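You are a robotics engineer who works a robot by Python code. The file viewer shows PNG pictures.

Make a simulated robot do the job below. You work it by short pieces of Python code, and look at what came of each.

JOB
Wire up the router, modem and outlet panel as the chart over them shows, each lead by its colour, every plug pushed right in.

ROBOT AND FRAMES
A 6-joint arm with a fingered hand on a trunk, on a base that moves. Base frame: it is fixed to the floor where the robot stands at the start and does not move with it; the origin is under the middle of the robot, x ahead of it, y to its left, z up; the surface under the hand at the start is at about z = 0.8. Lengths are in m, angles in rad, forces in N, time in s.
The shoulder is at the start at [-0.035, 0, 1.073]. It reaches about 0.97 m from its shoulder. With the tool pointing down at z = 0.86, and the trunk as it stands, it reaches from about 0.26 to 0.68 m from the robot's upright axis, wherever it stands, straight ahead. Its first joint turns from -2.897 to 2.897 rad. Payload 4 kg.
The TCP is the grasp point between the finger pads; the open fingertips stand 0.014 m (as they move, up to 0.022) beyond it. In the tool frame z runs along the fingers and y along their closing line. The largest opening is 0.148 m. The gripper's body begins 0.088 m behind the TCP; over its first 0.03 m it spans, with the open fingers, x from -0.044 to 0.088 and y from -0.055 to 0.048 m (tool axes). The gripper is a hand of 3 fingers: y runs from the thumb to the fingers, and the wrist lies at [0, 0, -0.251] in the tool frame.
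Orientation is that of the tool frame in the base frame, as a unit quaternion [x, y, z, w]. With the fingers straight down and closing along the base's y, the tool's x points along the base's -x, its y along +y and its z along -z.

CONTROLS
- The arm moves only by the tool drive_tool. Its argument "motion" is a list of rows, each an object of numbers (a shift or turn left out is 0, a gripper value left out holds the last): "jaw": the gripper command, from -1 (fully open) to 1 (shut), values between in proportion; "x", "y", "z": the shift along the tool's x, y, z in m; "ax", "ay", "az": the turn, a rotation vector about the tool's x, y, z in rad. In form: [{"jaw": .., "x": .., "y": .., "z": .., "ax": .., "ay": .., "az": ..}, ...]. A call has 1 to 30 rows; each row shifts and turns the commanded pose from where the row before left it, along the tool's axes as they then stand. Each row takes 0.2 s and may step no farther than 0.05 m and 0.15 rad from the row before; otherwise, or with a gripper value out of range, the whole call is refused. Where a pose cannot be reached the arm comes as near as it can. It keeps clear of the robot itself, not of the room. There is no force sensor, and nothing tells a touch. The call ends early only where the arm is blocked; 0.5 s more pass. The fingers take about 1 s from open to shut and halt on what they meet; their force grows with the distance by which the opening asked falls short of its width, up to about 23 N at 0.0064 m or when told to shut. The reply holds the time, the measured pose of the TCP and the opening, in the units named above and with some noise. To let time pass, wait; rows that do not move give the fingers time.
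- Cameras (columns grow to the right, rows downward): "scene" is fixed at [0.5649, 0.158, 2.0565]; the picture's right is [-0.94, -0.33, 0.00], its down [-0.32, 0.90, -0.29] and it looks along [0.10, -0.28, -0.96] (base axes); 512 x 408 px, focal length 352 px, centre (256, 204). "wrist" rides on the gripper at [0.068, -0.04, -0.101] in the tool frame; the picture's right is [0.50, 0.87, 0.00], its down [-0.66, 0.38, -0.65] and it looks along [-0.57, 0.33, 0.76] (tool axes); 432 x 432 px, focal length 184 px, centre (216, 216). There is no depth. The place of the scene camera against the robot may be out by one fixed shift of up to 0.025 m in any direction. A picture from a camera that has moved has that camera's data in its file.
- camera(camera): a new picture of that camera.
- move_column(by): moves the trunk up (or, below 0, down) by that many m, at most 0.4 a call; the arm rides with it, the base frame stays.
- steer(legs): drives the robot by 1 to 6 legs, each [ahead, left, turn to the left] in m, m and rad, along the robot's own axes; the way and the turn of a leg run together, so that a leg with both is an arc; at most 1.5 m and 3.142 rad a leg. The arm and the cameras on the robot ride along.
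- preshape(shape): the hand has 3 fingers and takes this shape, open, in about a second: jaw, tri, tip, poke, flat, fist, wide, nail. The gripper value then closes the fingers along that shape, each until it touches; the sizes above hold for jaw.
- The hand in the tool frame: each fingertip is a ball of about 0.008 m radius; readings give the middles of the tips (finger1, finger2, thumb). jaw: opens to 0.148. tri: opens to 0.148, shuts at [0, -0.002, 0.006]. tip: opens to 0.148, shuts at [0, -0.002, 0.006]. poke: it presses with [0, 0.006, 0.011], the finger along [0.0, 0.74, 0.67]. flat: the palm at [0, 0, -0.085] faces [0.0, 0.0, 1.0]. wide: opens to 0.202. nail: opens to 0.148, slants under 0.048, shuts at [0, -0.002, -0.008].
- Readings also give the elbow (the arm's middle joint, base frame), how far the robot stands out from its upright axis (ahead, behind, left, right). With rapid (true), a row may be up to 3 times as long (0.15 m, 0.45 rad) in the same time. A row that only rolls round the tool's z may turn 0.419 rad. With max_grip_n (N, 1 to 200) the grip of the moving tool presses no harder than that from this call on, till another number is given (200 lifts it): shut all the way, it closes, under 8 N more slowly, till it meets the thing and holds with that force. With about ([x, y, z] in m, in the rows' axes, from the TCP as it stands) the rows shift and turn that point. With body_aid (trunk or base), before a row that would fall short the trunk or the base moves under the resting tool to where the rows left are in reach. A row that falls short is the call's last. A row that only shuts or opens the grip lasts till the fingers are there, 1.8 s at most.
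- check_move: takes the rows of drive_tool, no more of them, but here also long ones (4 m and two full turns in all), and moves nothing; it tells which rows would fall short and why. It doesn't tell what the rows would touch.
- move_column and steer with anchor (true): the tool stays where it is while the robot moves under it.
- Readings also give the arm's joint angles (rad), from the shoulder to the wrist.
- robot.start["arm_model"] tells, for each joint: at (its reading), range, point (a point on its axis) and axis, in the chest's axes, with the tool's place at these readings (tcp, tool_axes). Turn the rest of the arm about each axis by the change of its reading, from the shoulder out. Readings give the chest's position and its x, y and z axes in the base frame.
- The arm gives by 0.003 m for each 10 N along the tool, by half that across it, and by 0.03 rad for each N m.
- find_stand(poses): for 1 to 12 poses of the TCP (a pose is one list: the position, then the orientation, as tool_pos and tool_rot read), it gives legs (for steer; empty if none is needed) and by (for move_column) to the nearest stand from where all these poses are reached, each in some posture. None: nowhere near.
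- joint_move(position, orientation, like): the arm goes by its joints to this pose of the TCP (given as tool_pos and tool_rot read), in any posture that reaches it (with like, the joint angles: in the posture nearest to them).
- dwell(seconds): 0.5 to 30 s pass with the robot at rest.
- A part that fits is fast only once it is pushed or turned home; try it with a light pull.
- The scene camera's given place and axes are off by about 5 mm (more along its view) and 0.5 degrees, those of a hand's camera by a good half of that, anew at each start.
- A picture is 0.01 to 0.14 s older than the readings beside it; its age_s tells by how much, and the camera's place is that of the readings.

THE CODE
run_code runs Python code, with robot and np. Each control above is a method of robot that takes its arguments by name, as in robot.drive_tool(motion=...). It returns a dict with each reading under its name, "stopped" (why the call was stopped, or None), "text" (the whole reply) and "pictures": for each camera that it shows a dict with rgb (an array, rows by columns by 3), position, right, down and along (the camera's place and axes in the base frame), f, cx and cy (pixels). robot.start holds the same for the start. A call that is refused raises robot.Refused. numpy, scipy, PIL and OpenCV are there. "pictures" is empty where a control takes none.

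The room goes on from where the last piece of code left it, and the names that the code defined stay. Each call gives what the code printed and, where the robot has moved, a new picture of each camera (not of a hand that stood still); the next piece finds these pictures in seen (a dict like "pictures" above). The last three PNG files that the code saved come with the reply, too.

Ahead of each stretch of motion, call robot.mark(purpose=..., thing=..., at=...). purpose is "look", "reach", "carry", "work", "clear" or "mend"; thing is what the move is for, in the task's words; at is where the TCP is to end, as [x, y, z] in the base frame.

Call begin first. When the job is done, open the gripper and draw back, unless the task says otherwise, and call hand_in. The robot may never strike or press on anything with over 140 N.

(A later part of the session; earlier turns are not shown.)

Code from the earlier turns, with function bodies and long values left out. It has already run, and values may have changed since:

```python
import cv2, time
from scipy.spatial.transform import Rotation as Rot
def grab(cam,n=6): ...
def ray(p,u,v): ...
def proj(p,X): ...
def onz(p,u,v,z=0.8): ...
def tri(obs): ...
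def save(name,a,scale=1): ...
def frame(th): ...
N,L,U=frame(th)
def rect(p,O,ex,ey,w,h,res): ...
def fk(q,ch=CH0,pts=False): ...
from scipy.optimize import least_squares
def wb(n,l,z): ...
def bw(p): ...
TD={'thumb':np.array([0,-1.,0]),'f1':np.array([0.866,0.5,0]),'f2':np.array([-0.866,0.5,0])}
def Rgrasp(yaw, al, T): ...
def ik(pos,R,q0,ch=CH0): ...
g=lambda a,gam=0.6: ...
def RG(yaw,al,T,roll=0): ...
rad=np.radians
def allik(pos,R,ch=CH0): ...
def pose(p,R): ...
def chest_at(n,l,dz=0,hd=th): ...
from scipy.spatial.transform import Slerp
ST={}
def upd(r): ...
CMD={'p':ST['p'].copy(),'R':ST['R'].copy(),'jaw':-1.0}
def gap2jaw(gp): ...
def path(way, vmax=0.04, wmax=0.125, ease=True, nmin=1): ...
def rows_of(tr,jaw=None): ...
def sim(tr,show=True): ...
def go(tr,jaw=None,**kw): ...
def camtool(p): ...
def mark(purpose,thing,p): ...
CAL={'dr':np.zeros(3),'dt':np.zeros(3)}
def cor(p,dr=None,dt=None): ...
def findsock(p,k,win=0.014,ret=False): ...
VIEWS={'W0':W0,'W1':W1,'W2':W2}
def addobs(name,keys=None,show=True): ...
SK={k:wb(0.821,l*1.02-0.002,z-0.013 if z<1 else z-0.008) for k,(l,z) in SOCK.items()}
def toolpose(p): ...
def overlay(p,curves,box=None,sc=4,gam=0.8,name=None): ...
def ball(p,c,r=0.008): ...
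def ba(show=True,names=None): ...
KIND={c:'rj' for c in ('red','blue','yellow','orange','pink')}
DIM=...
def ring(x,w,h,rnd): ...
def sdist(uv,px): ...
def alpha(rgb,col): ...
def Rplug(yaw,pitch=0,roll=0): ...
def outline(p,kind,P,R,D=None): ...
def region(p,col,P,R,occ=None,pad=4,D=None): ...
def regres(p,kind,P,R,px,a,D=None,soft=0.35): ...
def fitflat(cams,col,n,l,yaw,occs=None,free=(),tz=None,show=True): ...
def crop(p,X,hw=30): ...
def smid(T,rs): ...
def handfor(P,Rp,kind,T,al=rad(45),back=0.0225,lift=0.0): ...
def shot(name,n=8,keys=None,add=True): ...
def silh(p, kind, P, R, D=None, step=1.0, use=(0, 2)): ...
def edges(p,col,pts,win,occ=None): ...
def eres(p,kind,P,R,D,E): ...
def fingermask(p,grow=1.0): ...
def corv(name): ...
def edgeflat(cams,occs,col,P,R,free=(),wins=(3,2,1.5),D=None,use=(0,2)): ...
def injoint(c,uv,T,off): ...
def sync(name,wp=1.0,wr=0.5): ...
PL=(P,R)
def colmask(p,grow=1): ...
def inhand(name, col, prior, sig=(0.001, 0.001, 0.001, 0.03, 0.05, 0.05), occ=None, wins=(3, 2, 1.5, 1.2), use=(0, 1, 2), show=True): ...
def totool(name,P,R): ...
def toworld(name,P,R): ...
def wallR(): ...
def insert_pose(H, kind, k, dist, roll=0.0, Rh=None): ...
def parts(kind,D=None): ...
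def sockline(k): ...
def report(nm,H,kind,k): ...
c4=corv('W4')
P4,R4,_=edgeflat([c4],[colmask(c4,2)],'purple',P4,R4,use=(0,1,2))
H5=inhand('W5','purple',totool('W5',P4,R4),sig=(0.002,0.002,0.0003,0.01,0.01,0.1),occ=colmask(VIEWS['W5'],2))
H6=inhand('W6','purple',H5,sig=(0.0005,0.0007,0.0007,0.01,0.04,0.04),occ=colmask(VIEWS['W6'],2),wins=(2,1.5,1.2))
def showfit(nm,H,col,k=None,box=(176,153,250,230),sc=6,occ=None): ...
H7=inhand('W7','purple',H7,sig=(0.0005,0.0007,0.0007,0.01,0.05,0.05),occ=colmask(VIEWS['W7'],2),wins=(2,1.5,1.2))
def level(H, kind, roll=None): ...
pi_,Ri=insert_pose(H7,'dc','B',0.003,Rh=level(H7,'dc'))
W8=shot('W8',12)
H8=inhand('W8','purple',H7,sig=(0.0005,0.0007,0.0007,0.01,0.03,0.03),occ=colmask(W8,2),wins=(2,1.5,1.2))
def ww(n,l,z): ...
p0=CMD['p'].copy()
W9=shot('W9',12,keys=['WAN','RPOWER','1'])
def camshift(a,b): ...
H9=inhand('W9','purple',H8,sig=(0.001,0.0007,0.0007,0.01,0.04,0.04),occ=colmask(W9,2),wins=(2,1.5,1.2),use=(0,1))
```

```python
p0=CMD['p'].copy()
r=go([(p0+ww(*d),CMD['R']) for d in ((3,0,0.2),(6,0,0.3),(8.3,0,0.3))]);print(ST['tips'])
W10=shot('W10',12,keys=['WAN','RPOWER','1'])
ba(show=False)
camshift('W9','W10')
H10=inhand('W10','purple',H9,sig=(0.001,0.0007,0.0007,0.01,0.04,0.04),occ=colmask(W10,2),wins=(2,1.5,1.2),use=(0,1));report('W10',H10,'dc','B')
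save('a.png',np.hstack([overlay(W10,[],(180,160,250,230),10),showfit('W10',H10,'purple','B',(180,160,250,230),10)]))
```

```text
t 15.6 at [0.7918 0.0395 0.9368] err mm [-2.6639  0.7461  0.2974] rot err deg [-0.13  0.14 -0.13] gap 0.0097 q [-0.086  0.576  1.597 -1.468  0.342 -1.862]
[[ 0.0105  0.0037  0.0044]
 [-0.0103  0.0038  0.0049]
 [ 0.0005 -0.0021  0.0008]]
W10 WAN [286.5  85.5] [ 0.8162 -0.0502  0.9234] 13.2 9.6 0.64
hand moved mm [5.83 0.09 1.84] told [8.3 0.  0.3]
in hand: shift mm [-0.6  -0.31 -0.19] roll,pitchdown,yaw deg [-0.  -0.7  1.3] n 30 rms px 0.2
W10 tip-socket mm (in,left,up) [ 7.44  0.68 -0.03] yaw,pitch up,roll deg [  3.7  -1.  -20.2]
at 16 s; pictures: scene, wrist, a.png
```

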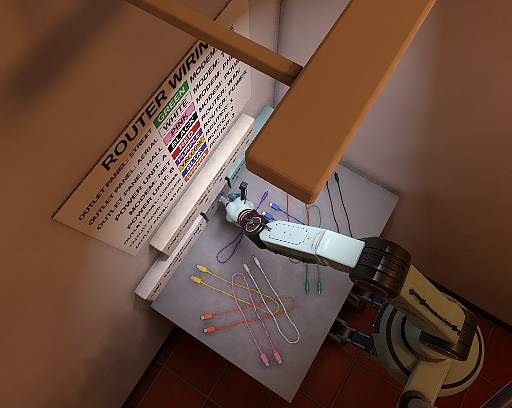

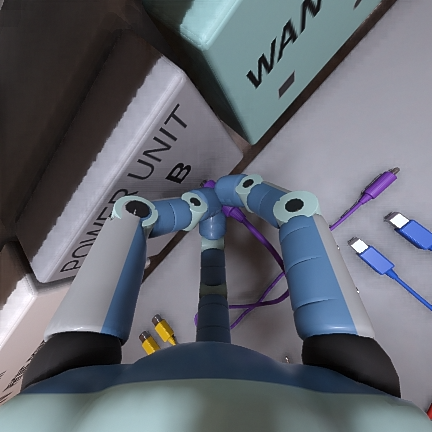

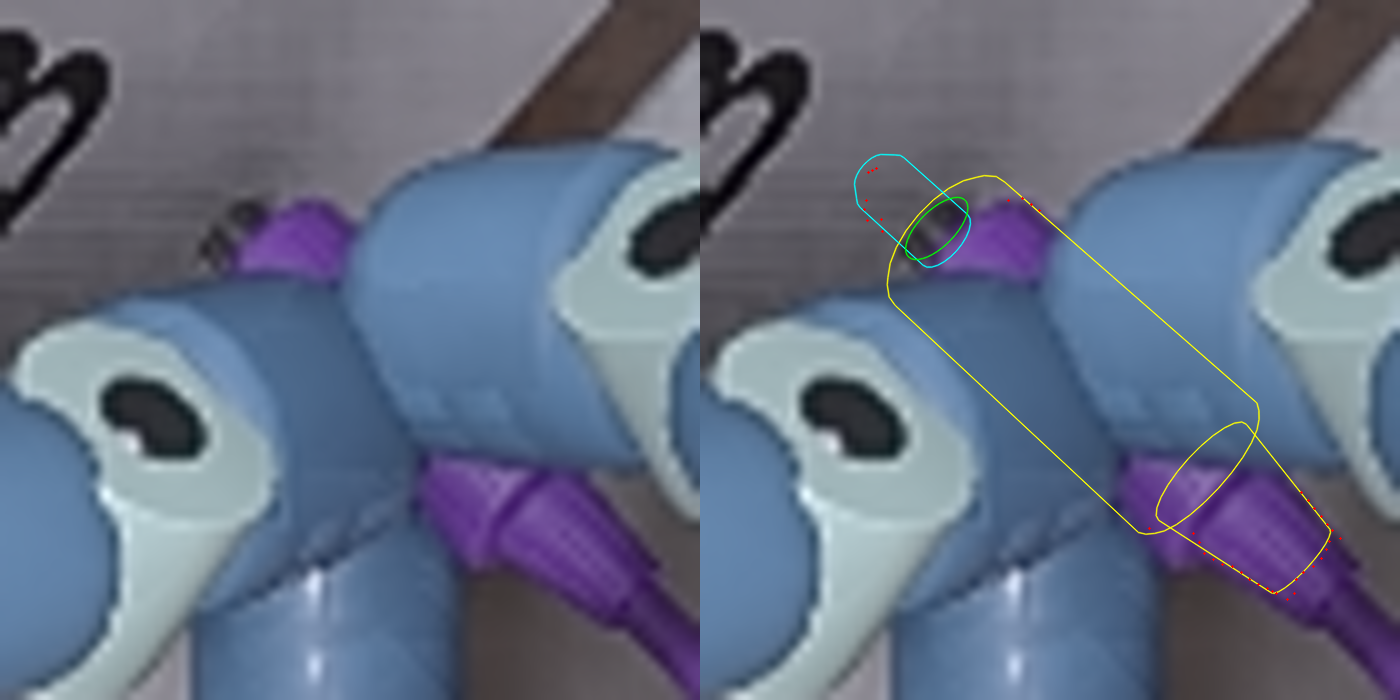

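```python
pr=(H10[0]-H10[1][:,0]*0.0035,H10[1])
H10=inhand('W10','purple',pr,sig=(0.002,0.001,0.001,0.01,0.05,0.05),occ=colmask(W10,1),wins=(2.5,2,1.5,1.2),use=(0,1));report('W10',H10,'dc','B')
print(H10[0],H10[1][:,0])
save('a.png',np.hstack([overlay(W10,[],(190,170,255,235),10,gam=0.6),showfit('W10',H10,'purple','B',(190,170,255,235),10)]))
S10=grab('scene',8);save('b.png',S10['rgb'][180:240,205:275],10)
```

```text
in hand: shift mm [ 0.95  0.34 -0.39] roll,pitchdown,yaw deg [ 0.   0.8 -0.3] n 43 rms px 0.29
W10 tip-socket mm (in,left,up) [ 4.89  0.41 -0.8 ] yaw,pitch up,roll deg [  3.2  -1.6 -20.2]
[-0.0018 -0.0063  0.0238] [-0.0839 -0.7299  0.6784]
at 16 s; pictures: a.png, b.png
```

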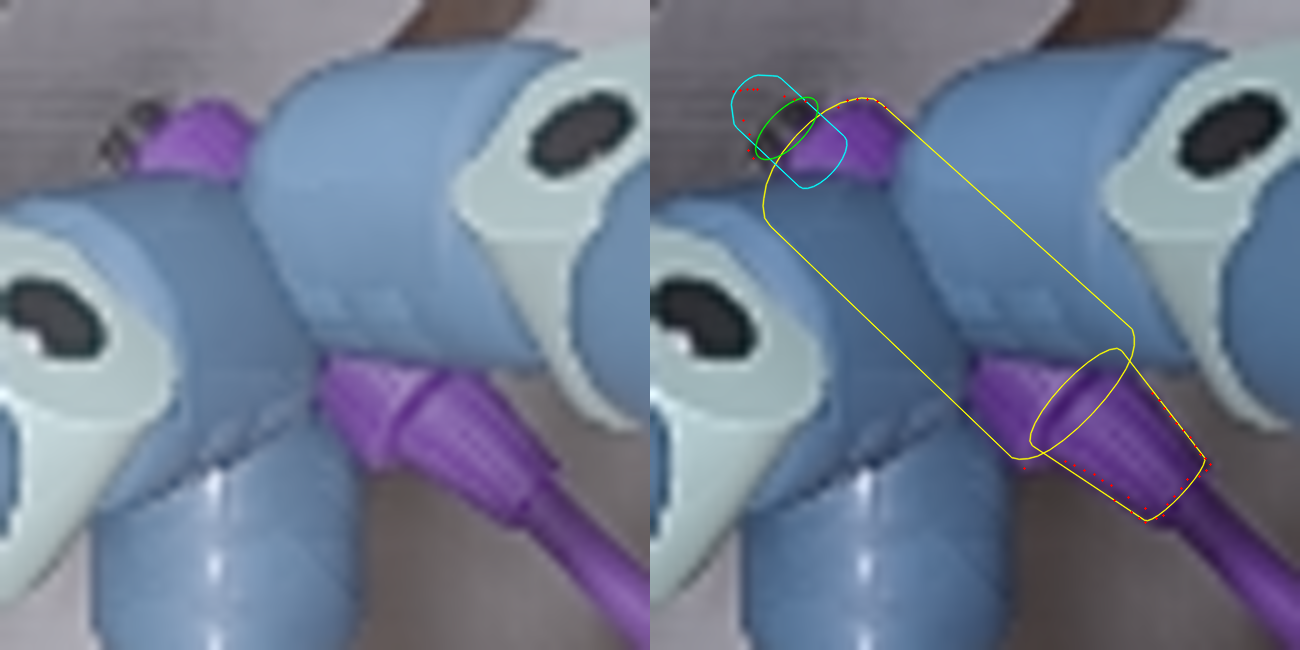

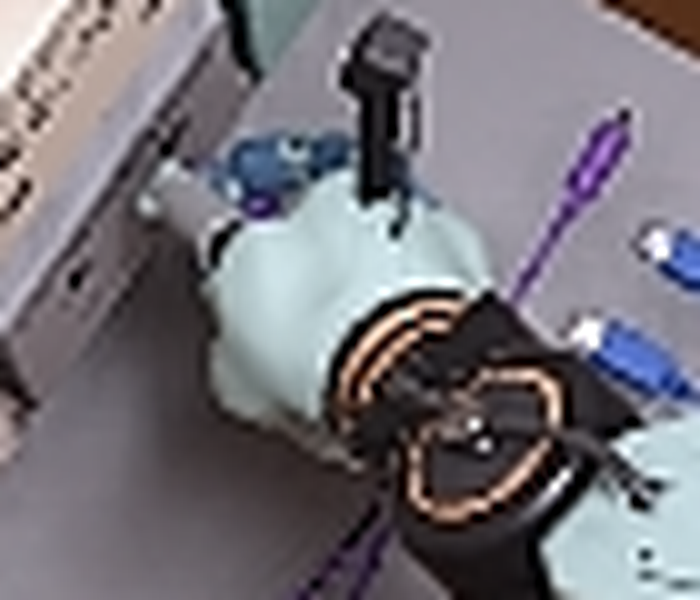

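```python
c=corv('W10');W_=wallR()
ims=[]
for dep in (0.0035,0.0045):
    ims.append(overlay(c,outline(c,'dc',SK['B']+W_[:,0]*(dep-0.0087),W_)+[(sockline('B'),(0,255,0))],(190,170,255,235),10,gam=0.7))
save('a.png',np.hstack(ims))
X=SK['B']-W_[:,0]*0.04
for i,nm in enumerate(('in','left','up')): print(nm,proj(c,X+W_[:,i]*0.001)-proj(c,X))
print(bw(c['position']-SK['B']))
```

```text
in [-0.9583 -0.9927]
left [-0.9647  0.9841]
up [-0.3709 -0.0063]
[-0.0644 -0.0247  0.1275]
at 16 s; pictures: a.png
```

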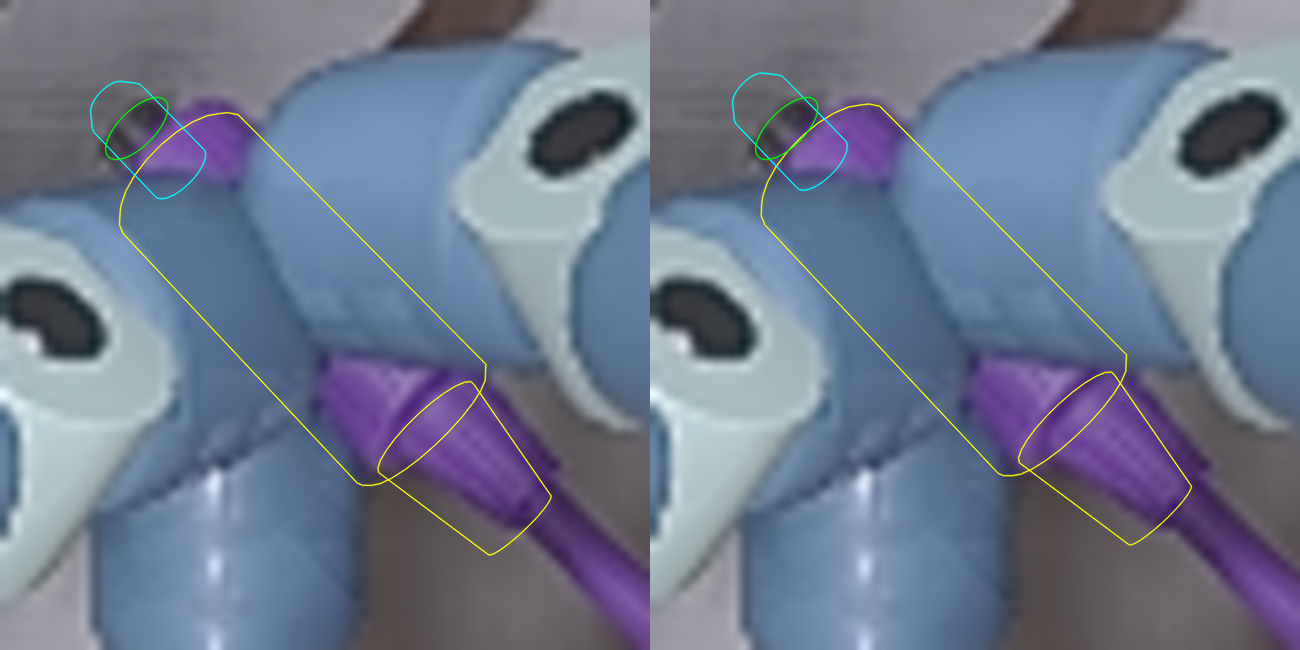

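```python
p0=CMD['p'].copy()
r=go([(p0+ww(*d),CMD['R']) for d in ((0,1.4,-1.6),(1.2,1.4,-1.8))]);print(ST['tips'])
W11=shot('W11',12,keys=['WAN','RPOWER','1'])
ba(show=False)
camshift('W10','W11')
H11=inhand('W11','purple',H10,sig=(0.002,0.001,0.001,0.01,0.05,0.05),occ=colmask(W11,1),wins=(2.5,2,1.5,1.2),use=(0,1));report('W11',H11,'dc','B')
c=corv('W11')
save('a.png',np.hstack([overlay(W11,[],(190,170,255,235),10,gam=0.7),overlay(c,outline(c,'dc',SK['B'],W_)+[(sockline('B'),(0,255,0))],(190,170,255,235),10,gam=0.7)]))
```

```text
t 16.5 at [0.7937 0.0401 0.9351] err mm [-1.9461 -0.0235  0.3974] rot err deg [-0.23 -0.07 -0.23] gap 0.0092 q [-0.087  0.583  1.592 -1.473  0.346 -1.855]
[[ 0.0105  0.0037  0.0044]
 [-0.0103  0.0038  0.0049]
 [ 0.0005 -0.0021  0.0008]]
W11 WAN [289.3  83.5] [ 0.8161 -0.0495  0.9247] 13.2 9.6 0.64
hand moved mm [ 1.53  1.02 -1.95] told [ 1.2  1.4 -1.8]
in hand: shift mm [-1.21 -0.11 -0.2 ] roll,pitchdown,yaw deg [-0.  -0.2 -1.7] n 45 rms px 0.24
W11 tip-socket mm (in,left,up) [ 5.29  0.42 -2.44] yaw,pitch up,roll deg [  1.6  -0.7 -20.4]
at 16 s; pictures: scene, wrist, a.png
```

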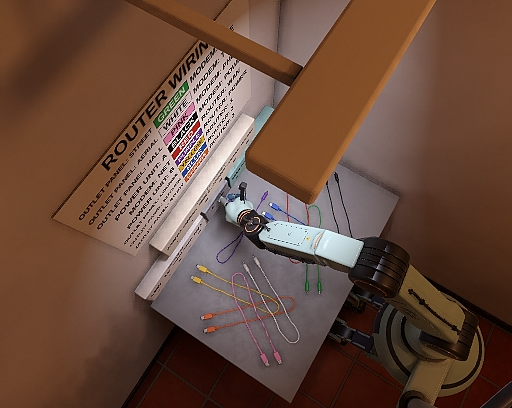

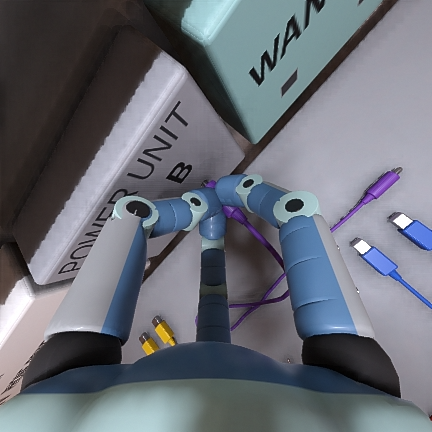

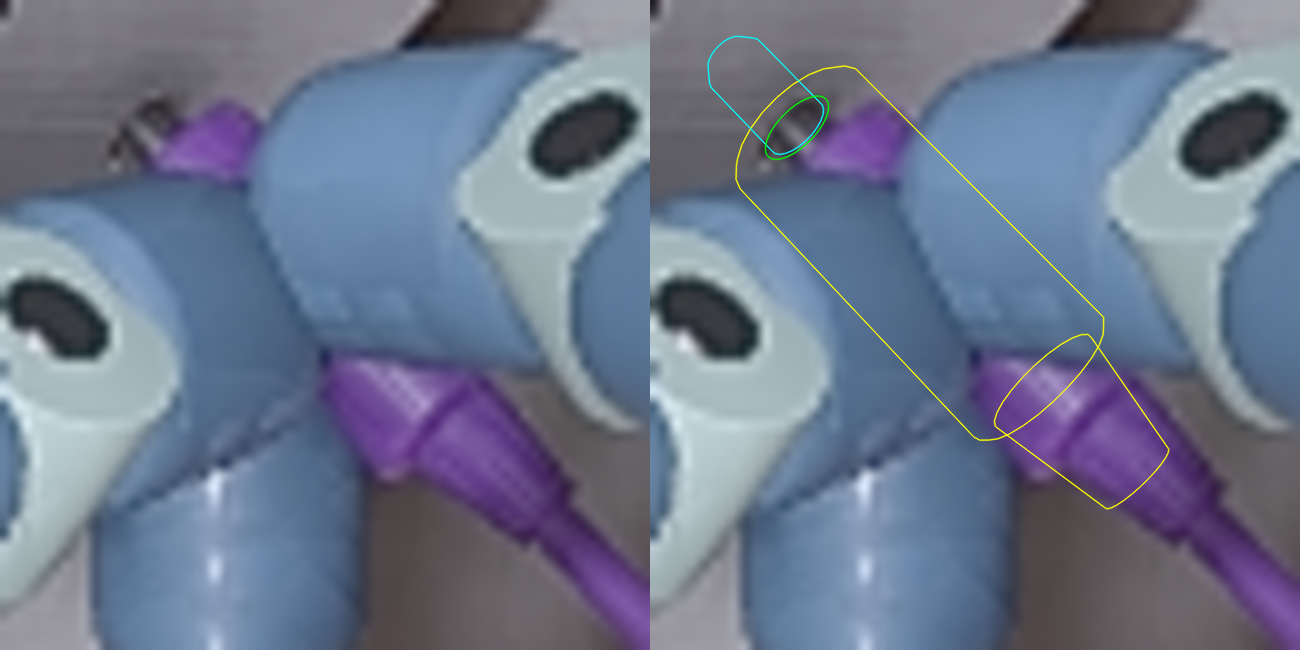

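```python
def hand_on_axis(k,dist,T,al,roll,r_,up=0.0,left=0.0):
    W_=wallR();Rh=Rot.from_rotvec(U*CAL['dth']).as_matrix()@RG(0,al,T,roll)
    S=SK[k]-W_[:,0]*dist+U*up+W_[:,1]*left
    return S-Rh@(-0.5*r_*TD[T]+np.array([0,0,0.0052])),Rh
# the told pose, unloaded, in the fitted frame
off=np.mean([toolpose(corv(v)['raw'])[0]-VIEWS[v]['cmd'][0] for v in ('W8','W9')],0);print(off*1000)
CMD['p']=CMD['p']+off*0.5
pb,Rb=hand_on_axis('B',0.042,'thumb',rad(50),rad(-20),0.0137)
print((pb-CMD['p'])@wallR()*1000,np.degrees(Rot.from_matrix(Rb@CMD['R'].T).as_rotvec()))
p0,R0=CMD['p'].copy(),CMD['R'].copy();Sl=Slerp([0,1],Rot.from_matrix([R0,Rb]))
tr=[(p0+ww(-2.6,0,0.8),R0),(p0+ww(-3.6,0,0.8),R0),(p0+ww(-10,0,0.5),Sl(0.3).as_matrix()),(0.8*pb+0.2*p0+ww(-2,0,0),Sl(0.7).as_matrix()),(pb,Rb)]
mark("mend","purple lead's plug in power unit B",pb)
r=go(tr,jaw=[None,gap2jaw(0.020),gap2jaw(0.024),None,None]);print(ST['tips'])
W12=shot('W12',12,keys=['WAN','RPOWER','1']);ba(show=False)
c=corv('W12');W_=wallR();pt,Rt=toolpose(c['raw'])
save('a.png',np.hstack([overlay(W12,[],(170,150,255,235),8,gam=0.7),overlay(c,outline(c,'dc',SK['B']-W_[:,0]*0.0045,W_)+[(sockline('B'),(0,255,0))]+[(ball(c,pt+Rt@t),(255,0,0)) for t in ST['tips']],(170,150,255,235),8,gam=0.7)]))
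```

```text
[-0.9481  0.1892 -0.1044]
[-21.5413  -1.67    -1.1211] [-1.1851 -6.4348  3.7786]
t 18.3 at [0.7742 0.0393 0.9339] err mm [0.543  1.0815 0.3707] rot err deg [ 0.05  0.12 -0.01] gap 0.024 q [-0.065  0.534  1.77  -2.244  0.353 -1.112]
[[ 0.0168  0.0108  0.0061]
 [-0.0159  0.0098  0.0061]
 [ 0.     -0.0207  0.0057]]
W12 WAN [279.   75.1] [ 0.816  -0.049   0.9244] 13.2 9.4 0.74
at 18 s; pictures: scene, wrist, a.png
```

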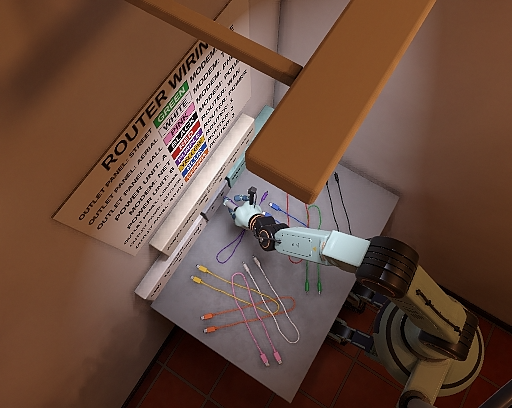

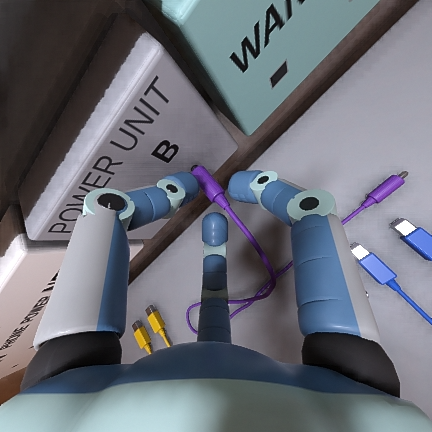

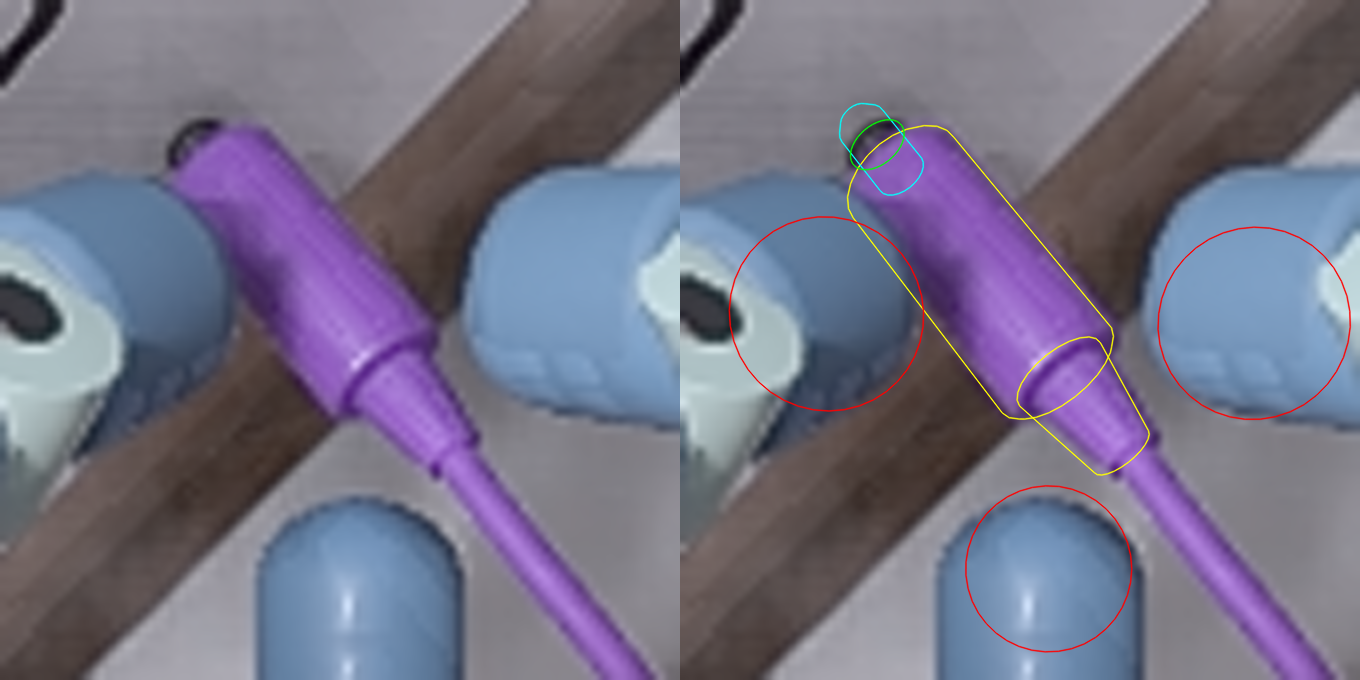

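```python
H12=inhand('W12','purple',totool('W12',SK['B']-W_[:,0]*0.005,W_),sig=(0.002,0.0004,0.0004,0.01,0.03,0.03),occ=colmask(W12,1),use=(0,1));report('W12',H12,'dc','B')
p0=CMD['p'].copy();mark("work","purple lead's plug into power unit B",p0+ww(12,0,0))
r=go([(p0+ww(*d),CMD['R']) for d in ((0,0,0),(3,0,0),(7,0,-0.4),(10.5,0,-0.9),(12.5,0,-1.2))],jaw=gap2jaw(0.0115));print(ST['tips'])
W13=shot('W13',12,keys=['WAN','RPOWER','1']);ba(show=False);camshift('W12','W13')
c=corv('W13');W_=wallR();pt,Rt=toolpose(c['raw'])
save('a.png',np.hstack([overlay(W13,[],(170,150,255,235),8,gam=0.7),overlay(c,outline(c,'dc',SK['B'],W_)+[(sockline('B'),(0,255,0))]+[(ball(c,pt+Rt@t),(255,0,0)) for t in ST['tips']],(170,150,255,235),8,gam=0.7)]))
```

```text
in hand: shift mm [ 1.49 -0.21 -0.26] roll,pitchdown,yaw deg [0.  1.7 0.6] n 86 rms px 0.31
W12 tip-socket mm (in,left,up) [ 5.17  0.07 -1.11] yaw,pitch up,roll deg [ 0.6 -1.7  0. ]
t 20.2 at [0.7858 0.0396 0.9335] err mm [-0.3307  1.2693  1.1707] rot err deg [-0.11  0.2   0.09] gap 0.012 q [-0.065  0.559  1.723 -2.194  0.339 -1.166]
[[ 0.0131  0.0069  0.0059]
 [-0.0131  0.0072  0.0059]
 [-0.0006 -0.0146  0.0054]]
W13 WAN [290.7  82. ] [ 0.8159 -0.0487  0.9255] 13.0 9.2 0.72
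hand moved mm [11.52 -0.25 -1.41] told [12.5 -0.  -1.2]
at 20 s; pictures: scene, wrist, a.png
```

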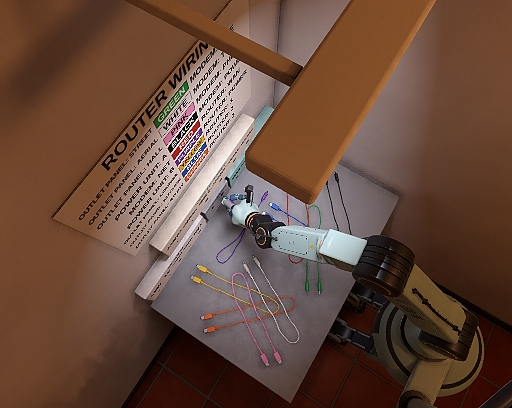

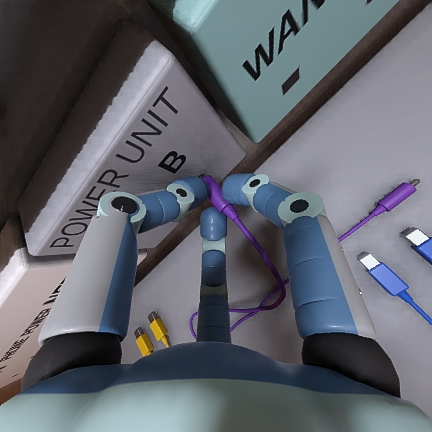

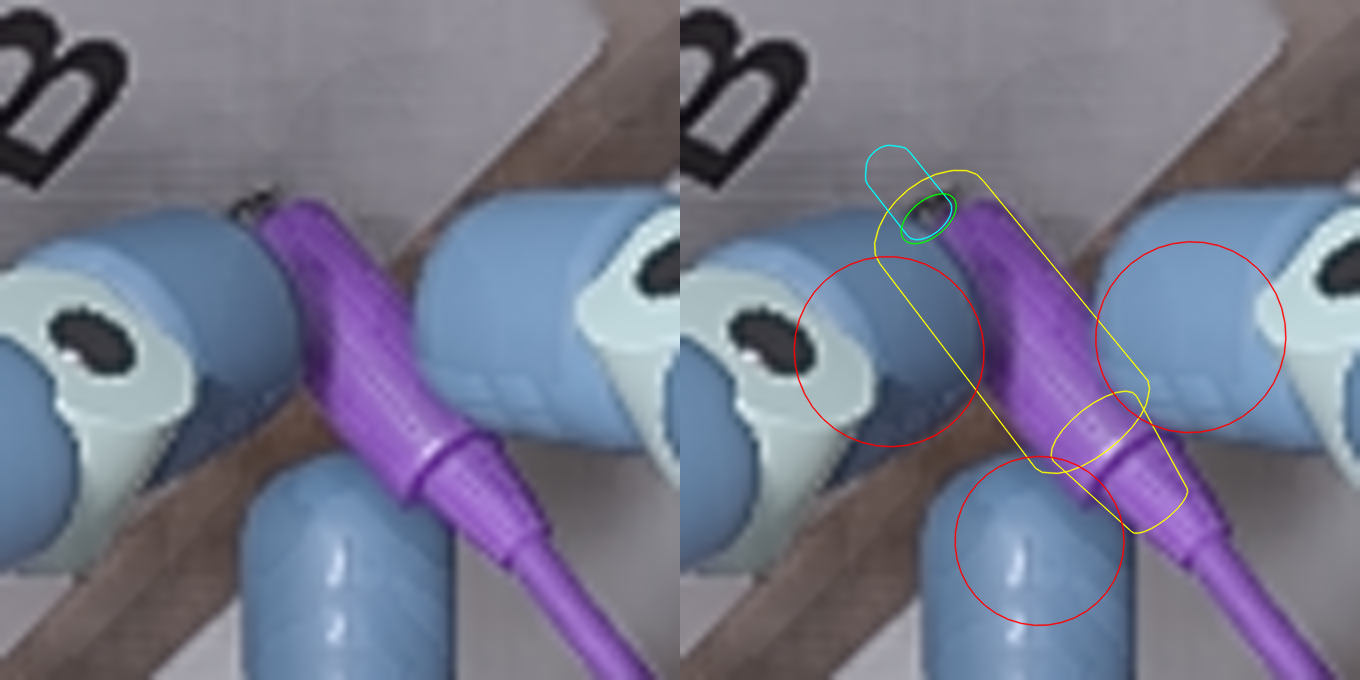

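```python
off=np.mean([toolpose(corv(v)['raw'])[0]-VIEWS[v]['cmd'][0] for v in ('W12','W13')],0);print(off*1000)
pb,Rb=hand_on_axis('B',0.0285,'thumb',rad(60),rad(-24),0.0125,up=0.0003)
print((pb-CMD['p'])@wallR()*1000)
tr=path([(pb,Rb)],wmax=0.09);o=sim(tr+[(pb+ww(9,0,0),Rb)])
if np.abs(o[:,3]).max()<2.8 and o[:,6].max()<0.3:
    r=go(tr+[(pb,Rb)],jaw=[None]*len(tr)+[1.0]);print(ST['tips'])
    W14=shot('W14',12,keys=['WAN','RPOWER','1']);ba(show=False)
    c=corv('W14');W_=wallR();pt,Rt=toolpose(c['raw'])
    save('a.png',np.hstack([overlay(W14,[],(170,150,255,235),8,gam=0.7),overlay(c,outline(c,'dc',SK['B']-W_[:,0]*0.0045,W_)+[(sockline('B'),(0,255,0))]+[(ball(c,pt+Rt@t),(255,0,0)) for t in ST['tips']],(170,150,255,235),8,gam=0.7)]))
```

```text
[0.0668 0.5613 0.371 ]
[-0.89    0.3822  0.7613]
[[-0.06  0.56  1.75 -2.35  0.38 -1.02  0.    0.79  0.04  0.93  0.59  0.09  1.08]
 [-0.06  0.57  1.79 -2.54  0.47 -0.86  0.    0.79  0.04  0.93  0.58  0.09  1.06]
 [-0.06  0.58  1.82 -2.63  0.54 -0.79  0.    0.79  0.04  0.93  0.57  0.09  1.05]
 [-0.06  0.58  1.83 -2.66  0.57 -0.76  0.    0.79  0.04  0.93  0.57  0.09  1.05]
 [-0.06  0.6   1.79 -2.65  0.56 -0.78  0.    0.79  0.04  0.93  0.58  0.09  1.05]]
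t 22.6 at [0.7857 0.0392 0.9337] err mm [0.4572 0.4608 0.6094] rot err deg [0.22 0.13 0.2 ] gap 0.0076 q [-0.056  0.583  1.822 -2.665  0.567 -0.763]
[[ 0.0103  0.0047  0.0041]
 [-0.0105  0.003   0.0037]
 [ 0.     -0.0008  0.002 ]]
W14 WAN [302.2  98.8] [ 0.8159 -0.049   0.9245] 13.2 9.4 0.75
W14 RPOWER [384.5  27.9] [ 0.8164 -0.105   0.9245] 6.6 6.6 0.73
at 23 s; pictures: scene, wrist, a.png
```

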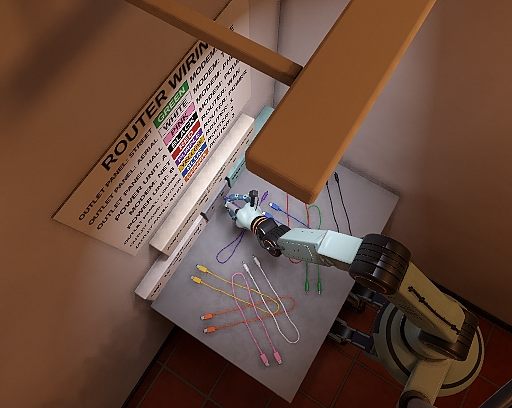

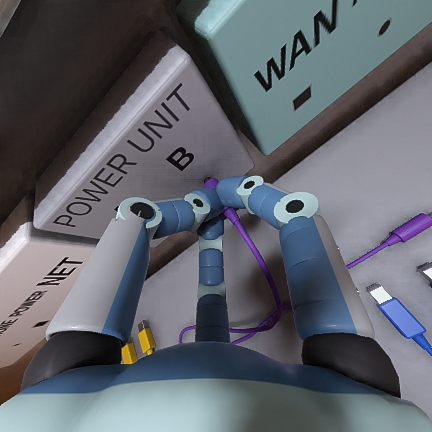

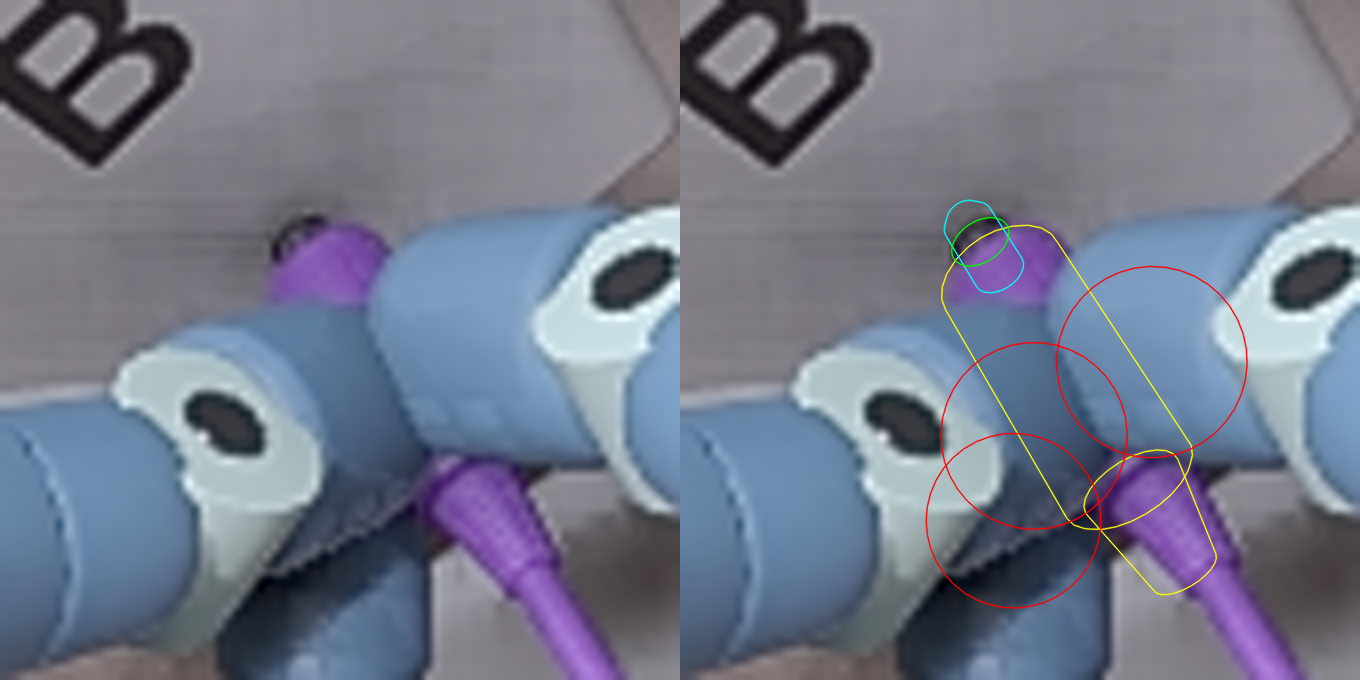

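```python
def insock(name,col,k,gap0=0.004,occ=None,wins=(3,2,1.5,1.2),x0=None,box=None,sc=8,use=(0,1),show=True):
    c=corv(name);kind=KIND[col];occ=colmask(c,1) if occ is None else occ;W_=wallR()
    x=np.array([gap0,0,0,0,0.]) if x0 is None else np.array(x0,float);xp=x.copy();sig=np.array([0.003,0.1,0.1,0.0003,0.0003])
    def un(x):
        R=W_@Rot.from_euler('ZY',[x[1],-x[2]]).as_matrix();return SK[k]+W_[:,1]*x[3]+U*x[4]-R[:,0]*x[0],R
    for win in wins:
        P,R=un(x);E=edges(c,col,silh(c,kind,P,R,use=use),win,occ)
        s=least_squares(lambda x:np.r_[eres(c,kind,*un(x),None,E)*0.6,(x-xp)/sig],x,x_scale=sig);x=s.x
    sd=np.sqrt(np.diag(np.linalg.inv(s.jac.T@s.jac)))
    print(name,k,'gap mm',round(x[0]*1000,2),'+-',round(sd[0]*1000,2),'yaw,pitch up',np.degrees(x[1:3]).round(1),np.degrees(sd[1:3]).round(1),'off',(x[3:]*1000).round(2),'n',len(E),'rms',(0.5*np.sqrt(np.mean(s.fun[:-5]**2))).round(2))
    P,R=un(x);im=showfit(name,totool(name,P,R),col,k,box or crop(c,P-R[:,0]*0.014,32),sc,occ) if show else None
    return x,P,R,im
o=[insock(v,'purple','B',sc=7) for v in ('W12','W13','W14')]
save('a.png',np.hstack([x[3] for x in o]))
for v,x in zip(('W12','W13','W14'),o):
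    pt,Rt=toolpose(corv(v)['raw']);print(((pt+VIEWS[v]['tips']@Rt.T-x[1])@x[2]*1000).round(1).tolist())
```

```text
W12 B gap mm 2.82 +- 0.62 yaw,pitch up [-0.1  1.7] [0.7 2.8] off [-0.12 -0.1 ] n 85 rms 0.32
W13 B gap mm 3.03 +- 0.5 yaw,pitch up [-1.2  5.8] [1.1 4.5] off [-0.23 -0.18] n 59 rms 0.29
W14 B gap mm 5.44 +- 0.72 yaw,pitch up [ 3.2 -4.9] [0.4 1.9] off [-0.15 -0.1 ] n 39 rms 0.26
[[-40.4, -16.4, 4.3], [-40.2, 14.6, -6.1], [-20.0, 7.8, 20.9]]
[[-25.7, -12.5, 6.3], [-27.4, 12.0, -2.7], [-11.6, 6.4, 16.0]]
[[-23.5, -6.8, 4.4], [-21.4, 12.8, -2.4], [-22.0, 4.9, 5.6]]
at 23 s; pictures: a.png
```

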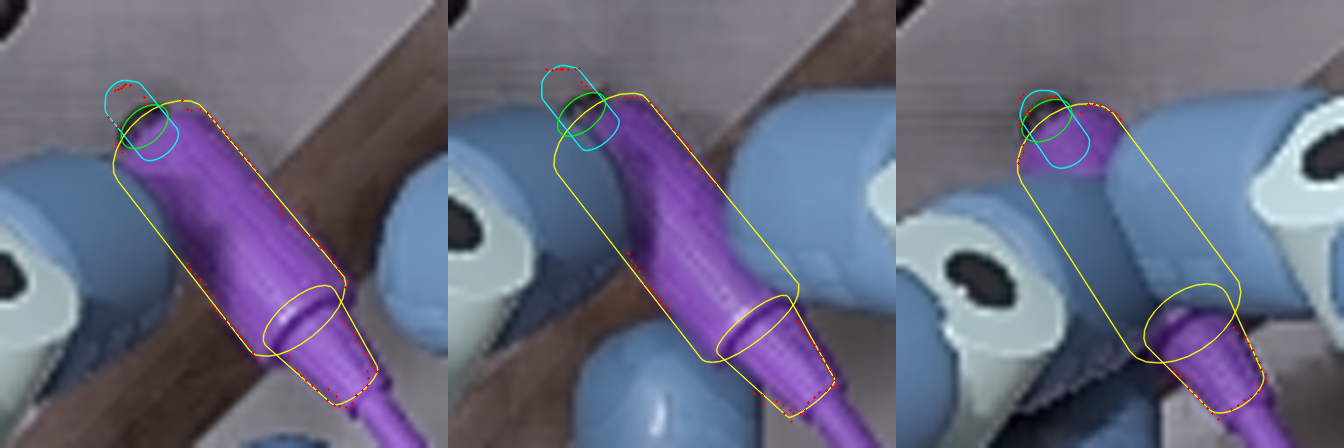

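```python
p0=CMD['p'].copy();mark("work","purple lead's plug into power unit B",p0+ww(6,1.3,-1))
r=go([(p0+ww(*d),CMD['R']) for d in ((2,1.2,-1.2),(11.5,1.0,-2.2))]);print(ST['tips'])
W15=shot('W15',12,keys=['WAN','RPOWER','1']);ba(show=False);camshift('W14','W15')
c=corv('W15');W_=wallR();pt,Rt=toolpose(c['raw'])
save('a.png',np.hstack([overlay(W15,[],(180,160,255,245),9,gam=0.7),overlay(c,outline(c,'dc',SK['B'],W_)+[(sockline('B'),(0,255,0))],(180,160,255,245),9,gam=0.7)]))
```

```text
t 23.5 at [0.7943 0.0399 0.9344] err mm [-2.3818  0.0997  3.5094] rot err deg [ 0.1  -0.09 -0.04] gap 0.0071 q [-0.058  0.6    1.785 -2.642  0.55  -0.787]
[[ 0.009   0.0049  0.0035]
 [-0.0094  0.      0.0033]
 [-0.0012  0.0008  0.0006]]
W15 WAN [310.7 105.9] [ 0.816  -0.052   0.9237] 13.2 9.4 0.73
W15 RPOWER [395.9  34.2] [ 0.8165 -0.109   0.9236] 6.8 6.6 0.71
hand moved mm [8.47 0.23 1.3 ] told [11.5   1.01 -2.2 ]
at 23 s; pictures: scene, wrist, a.png
```

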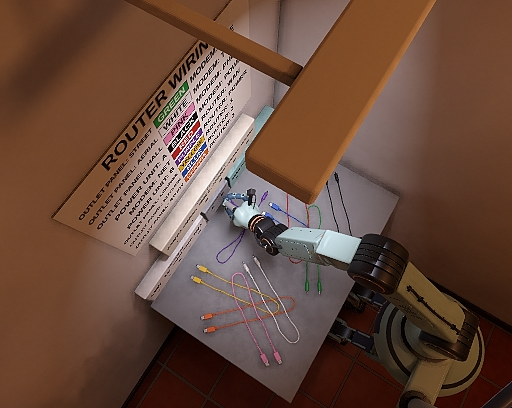

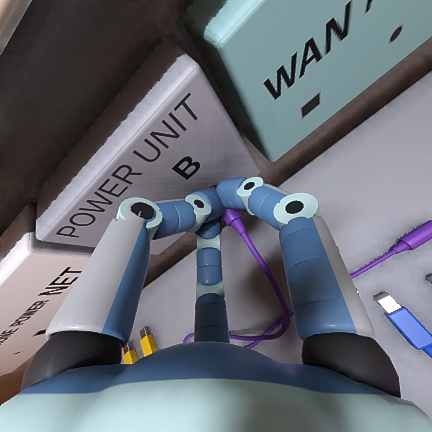

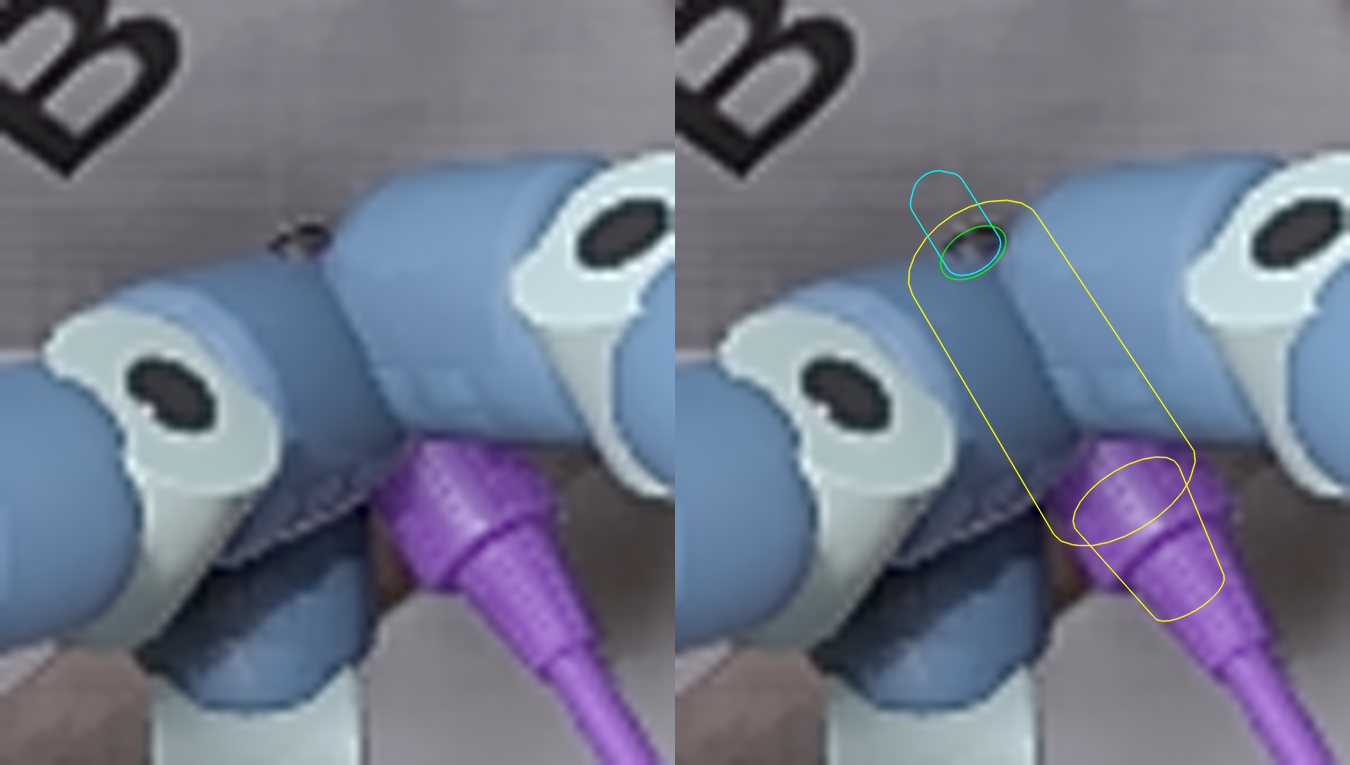

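```python
print(ST['r']['text'])
print(bw(fk(ST['q'],ST['ch'])[0]),bw(CMD['p']))
ims=[]
for v,k in (('W14','WAN'),('W14','RPOWER'),('W6','RPOWER'),('W6','1'),('W7','B'),('W3','1')):
    c=corv(v);a=rect(c,SK[k]+L*0.011+U*0.011,-L,-U,0.022,0.022,0.0001)[:220,:220];ims.append(np.clip(g(a,0.5)*1.3-40,0,255))
save('a.png',np.hstack(ims))
```

```text
time: 23.5
tool_pos: [0.7832, -0.1384, 0.9344]
tool_rot: [0.611, -0.595, 0.494, -0.167]
finger_gap: 0.0071
shape: jaw
fingertips: [[0.009, 0.0049, 0.0035], [-0.0094, 0.0, 0.0033], [-0.0012, 0.0008, 0.0006]]
joint angles: [-0.058, 0.6, 0.0, 1.785, -2.642, 0.55, -0.787]
elbow: [0.3656, -0.0055, 1.3167]
joints allow a turn about the tool's z of: [3.665, -2.094]
trunk travel left (down, up): [-0.225, 0.092]
robot x, y, heading: [0.1092, 0.034, -0.223]
stands out: [0.708, 0.303, 0.36, 0.26]
chest position: [0.0494, 0.0484, 1.0782]
chest axes: [[0.9616, -0.2176, -0.1673], [0.2208, 0.9753, 0.0002], [0.1632, -0.0372, 0.9859]]
[0.7946 0.0403 0.9354] [0.7967 0.0398 0.9309]
at 23 s; pictures: a.png
```

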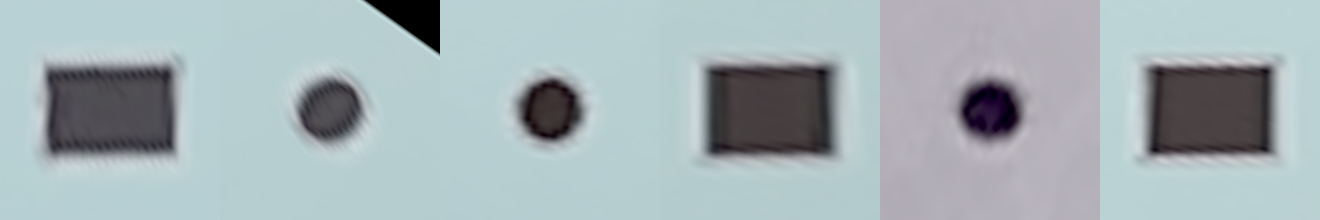

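```python
def turn_z(R,znew):
    a=R[:,2];v=np.cross(a,znew);return Rot.from_rotvec(v/np.linalg.norm(v)*np.arctan2(np.linalg.norm(v),a@znew)).as_matrix()@R
W_=wallR();zn=W_@np.array([1,-0.25,-0.10]);zn/=np.linalg.norm(zn)
Rb=turn_z(CMD['R'],zn)
pb=SK['B']-W_[:,0]*(0.005+0.028+0.0075)-Rb@np.array([0,0,0.005])
p0,R0=CMD['p'].copy(),CMD['R'].copy();Sl=Slerp([0,1],Rot.from_matrix([R0,Rb]))
print((pb-p0)@W_*1000)
pa=p0+ww(-4.5,0,2.2)
tr=[(p0+ww(-3.2,0,2.2),R0),(pa,R0)]+[(pa+(pb-pa)*a,Sl(b).as_matrix()) for a,b in ((0.3,0.15),(0.7,0.45),(0.9,0.75),(1,0.93),(1,1))]
o=sim(tr+[(pb+ww(15,0,0),Rb)])
if np.abs(o[:,3]).max()<2.83 and o[:,6].max()<0.3:
    mark("mend","purple lead's plug in power unit B",pb)
    r=go(tr,jaw=[None,gap2jaw(0.026)]+[None]*5);print(ST['tips'],ST['ch'][0])
    W16=shot('W16',12,keys=['WAN','RPOWER','1']);ba(show=False)
    c=corv('W16');W_=wallR();pt,Rt=toolpose(c['raw'])
    save('a.png',np.hstack([overlay(W16,[],(175,155,260,240),8,gam=0.7),overlay(c,outline(c,'dc',SK['B']-W_[:,0]*0.005,W_)+[(sockline('B'),(0,255,0))]+[(ball(c,pt+Rt@t),(255,0,0)) for t in ST['tips']],(175,155,260,240),8,gam=0.7)]))
```

```text
[-26.8465  -3.2154  -5.401 ]
[[-0.06  0.6   1.79 -2.65  0.56 -0.78  0.    0.79  0.04  0.93  0.58  0.09  1.05]
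 [-0.06  0.6   1.79 -2.65  0.56 -0.78  0.    0.79  0.04  0.93  0.57  0.09  1.05]
 [-0.06  0.61  1.84 -2.7   0.66 -0.72  0.    0.79  0.04  0.93  0.56  0.09  1.03]
 [-0.07  0.65  1.89 -2.76  0.86 -0.65  0.    0.78  0.04  0.93  0.54  0.09  1.  ]
 [-0.07  0.71  1.91 -2.79  1.05 -0.61  0.    0.77  0.04  0.93  0.53  0.09  0.97]
 [-0.07  0.74  1.92 -2.8   1.15 -0.59  0.    0.77  0.04  0.93  0.53  0.09  0.96]
 [-0.07  0.76  1.91 -2.81  1.19 -0.59  0.    0.77  0.04  0.93  0.53  0.09  0.95]
 [-0.07  0.77  1.86 -2.8   1.15 -0.6   0.    0.78  0.04  0.93  0.54  0.09  0.95]]
t 25.3 at [0.7695 0.0372 0.9261] err mm [-0.3876  0.8529  0.6104] rot err deg [0.24 0.03 0.04] gap 0.0265 q [-0.077  0.752  1.916 -2.801  1.19  -0.588]
[[ 0.0181  0.011   0.0065]
 [-0.0179  0.0102  0.0063]
 [-0.0007 -0.0214  0.006 ]] [0.0499 0.0494 1.0785]
W16 WAN [289.8 111.9] [ 0.816  -0.0507  0.9243] 13.2 9.2 0.79
W16 RPOWER [356.2  61. ] [ 0.8165 -0.1071  0.9243] 6.6 6.6 0.8
at 25 s; pictures: scene, wrist, a.png
```

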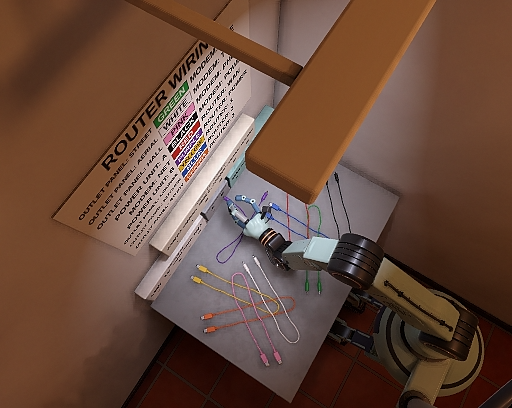

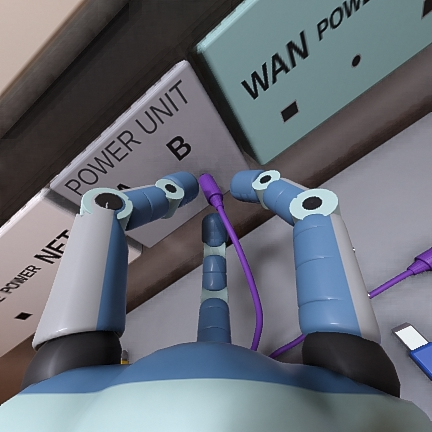

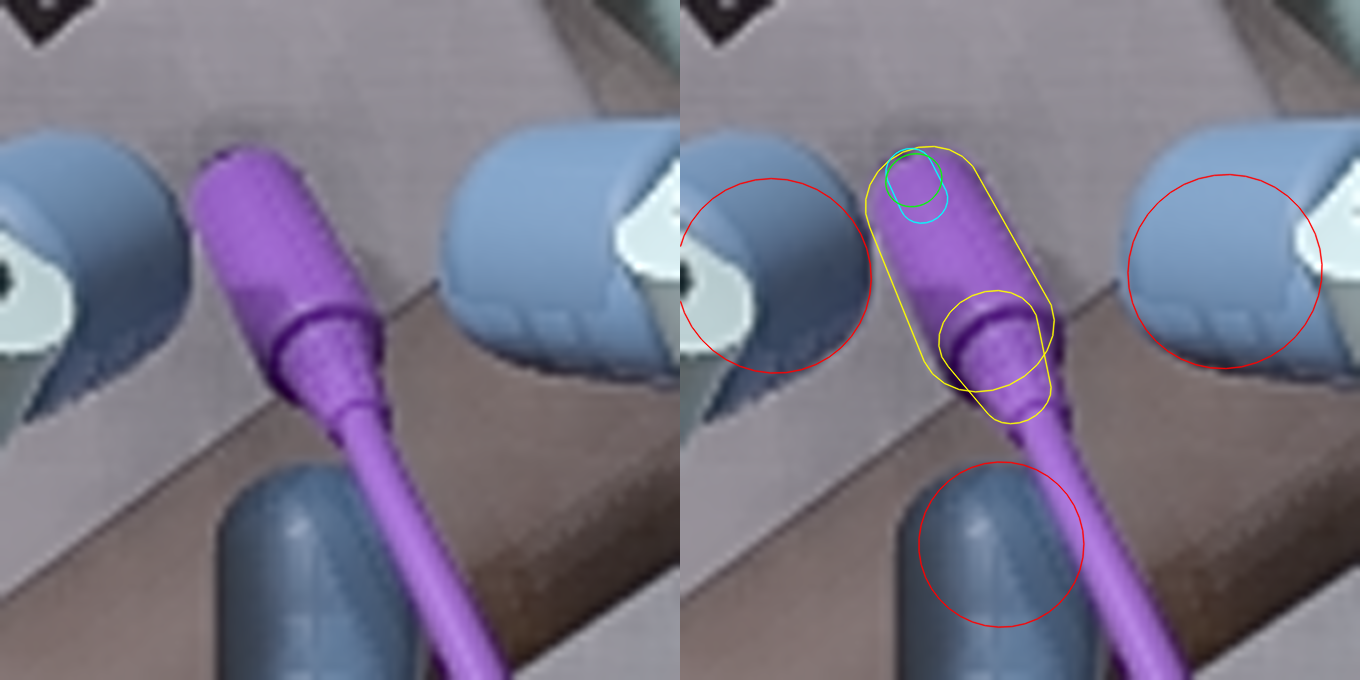

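```python
sync('W16',0.7)
pb=SK['B']-W_[:,0]*(0.005+0.028+0.0075)-CMD['R']@np.array([0,0,0.005])
mark("work","purple lead's plug into power unit B",pb+ww(8,0,0))
r=go([(pb,CMD['R'])]+[(pb,CMD['R'])]+[(pb+ww(*d),CMD['R']) for d in ((4,0,0),(9,0,-0.3),(13,0,-0.6))],jaw=[None,1.0,None,None,None]);print(ST['tips'],ST['ch'][0])
W17=shot('W17',12,keys=['WAN','RPOWER','1']);ba(show=False);camshift('W16','W17')
c=corv('W17');W_=wallR();pt,Rt=toolpose(c['raw'])
save('a.png',np.hstack([overlay(W17,[],(175,155,260,240),8,gam=0.7),overlay(c,outline(c,'dc',SK['B'],W_)+[(sockline('B'),(0,255,0))]+[(ball(c,pt+Rt@t),(255,0,0)) for t in ST['tips']],(175,155,260,240),8,gam=0.7)]))
```

```text
sync mm [0.1587 0.5662 0.0352] deg [ 0.23  0.03 -0.02]
t 27.3 at [0.7737 0.0387 0.9266] err mm [-9.3416  2.2856  2.049 ] rot err deg [ 0.05  0.06 -0.02] gap 0.0014 q [-0.075  0.761  1.894 -2.801  1.171 -0.593]
[[ 0.0073  0.003   0.0064]
 [-0.0099  0.0081  0.0061]
 [ 0.     -0.0037  0.0043]] [0.0473 0.0493 1.0777]
W17 WAN [291.8 112.2] [ 0.8161 -0.0491  0.9241] 13.2 9.0 0.79
W17 RPOWER [359.8  60.2] [ 0.8167 -0.1051  0.924 ] 6.4 6.4 0.8
hand moved mm [ 3.   -0.09 -0.16] told [13.13 -0.09 -0.94]
at 27 s; pictures: scene, wrist, a.png
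```

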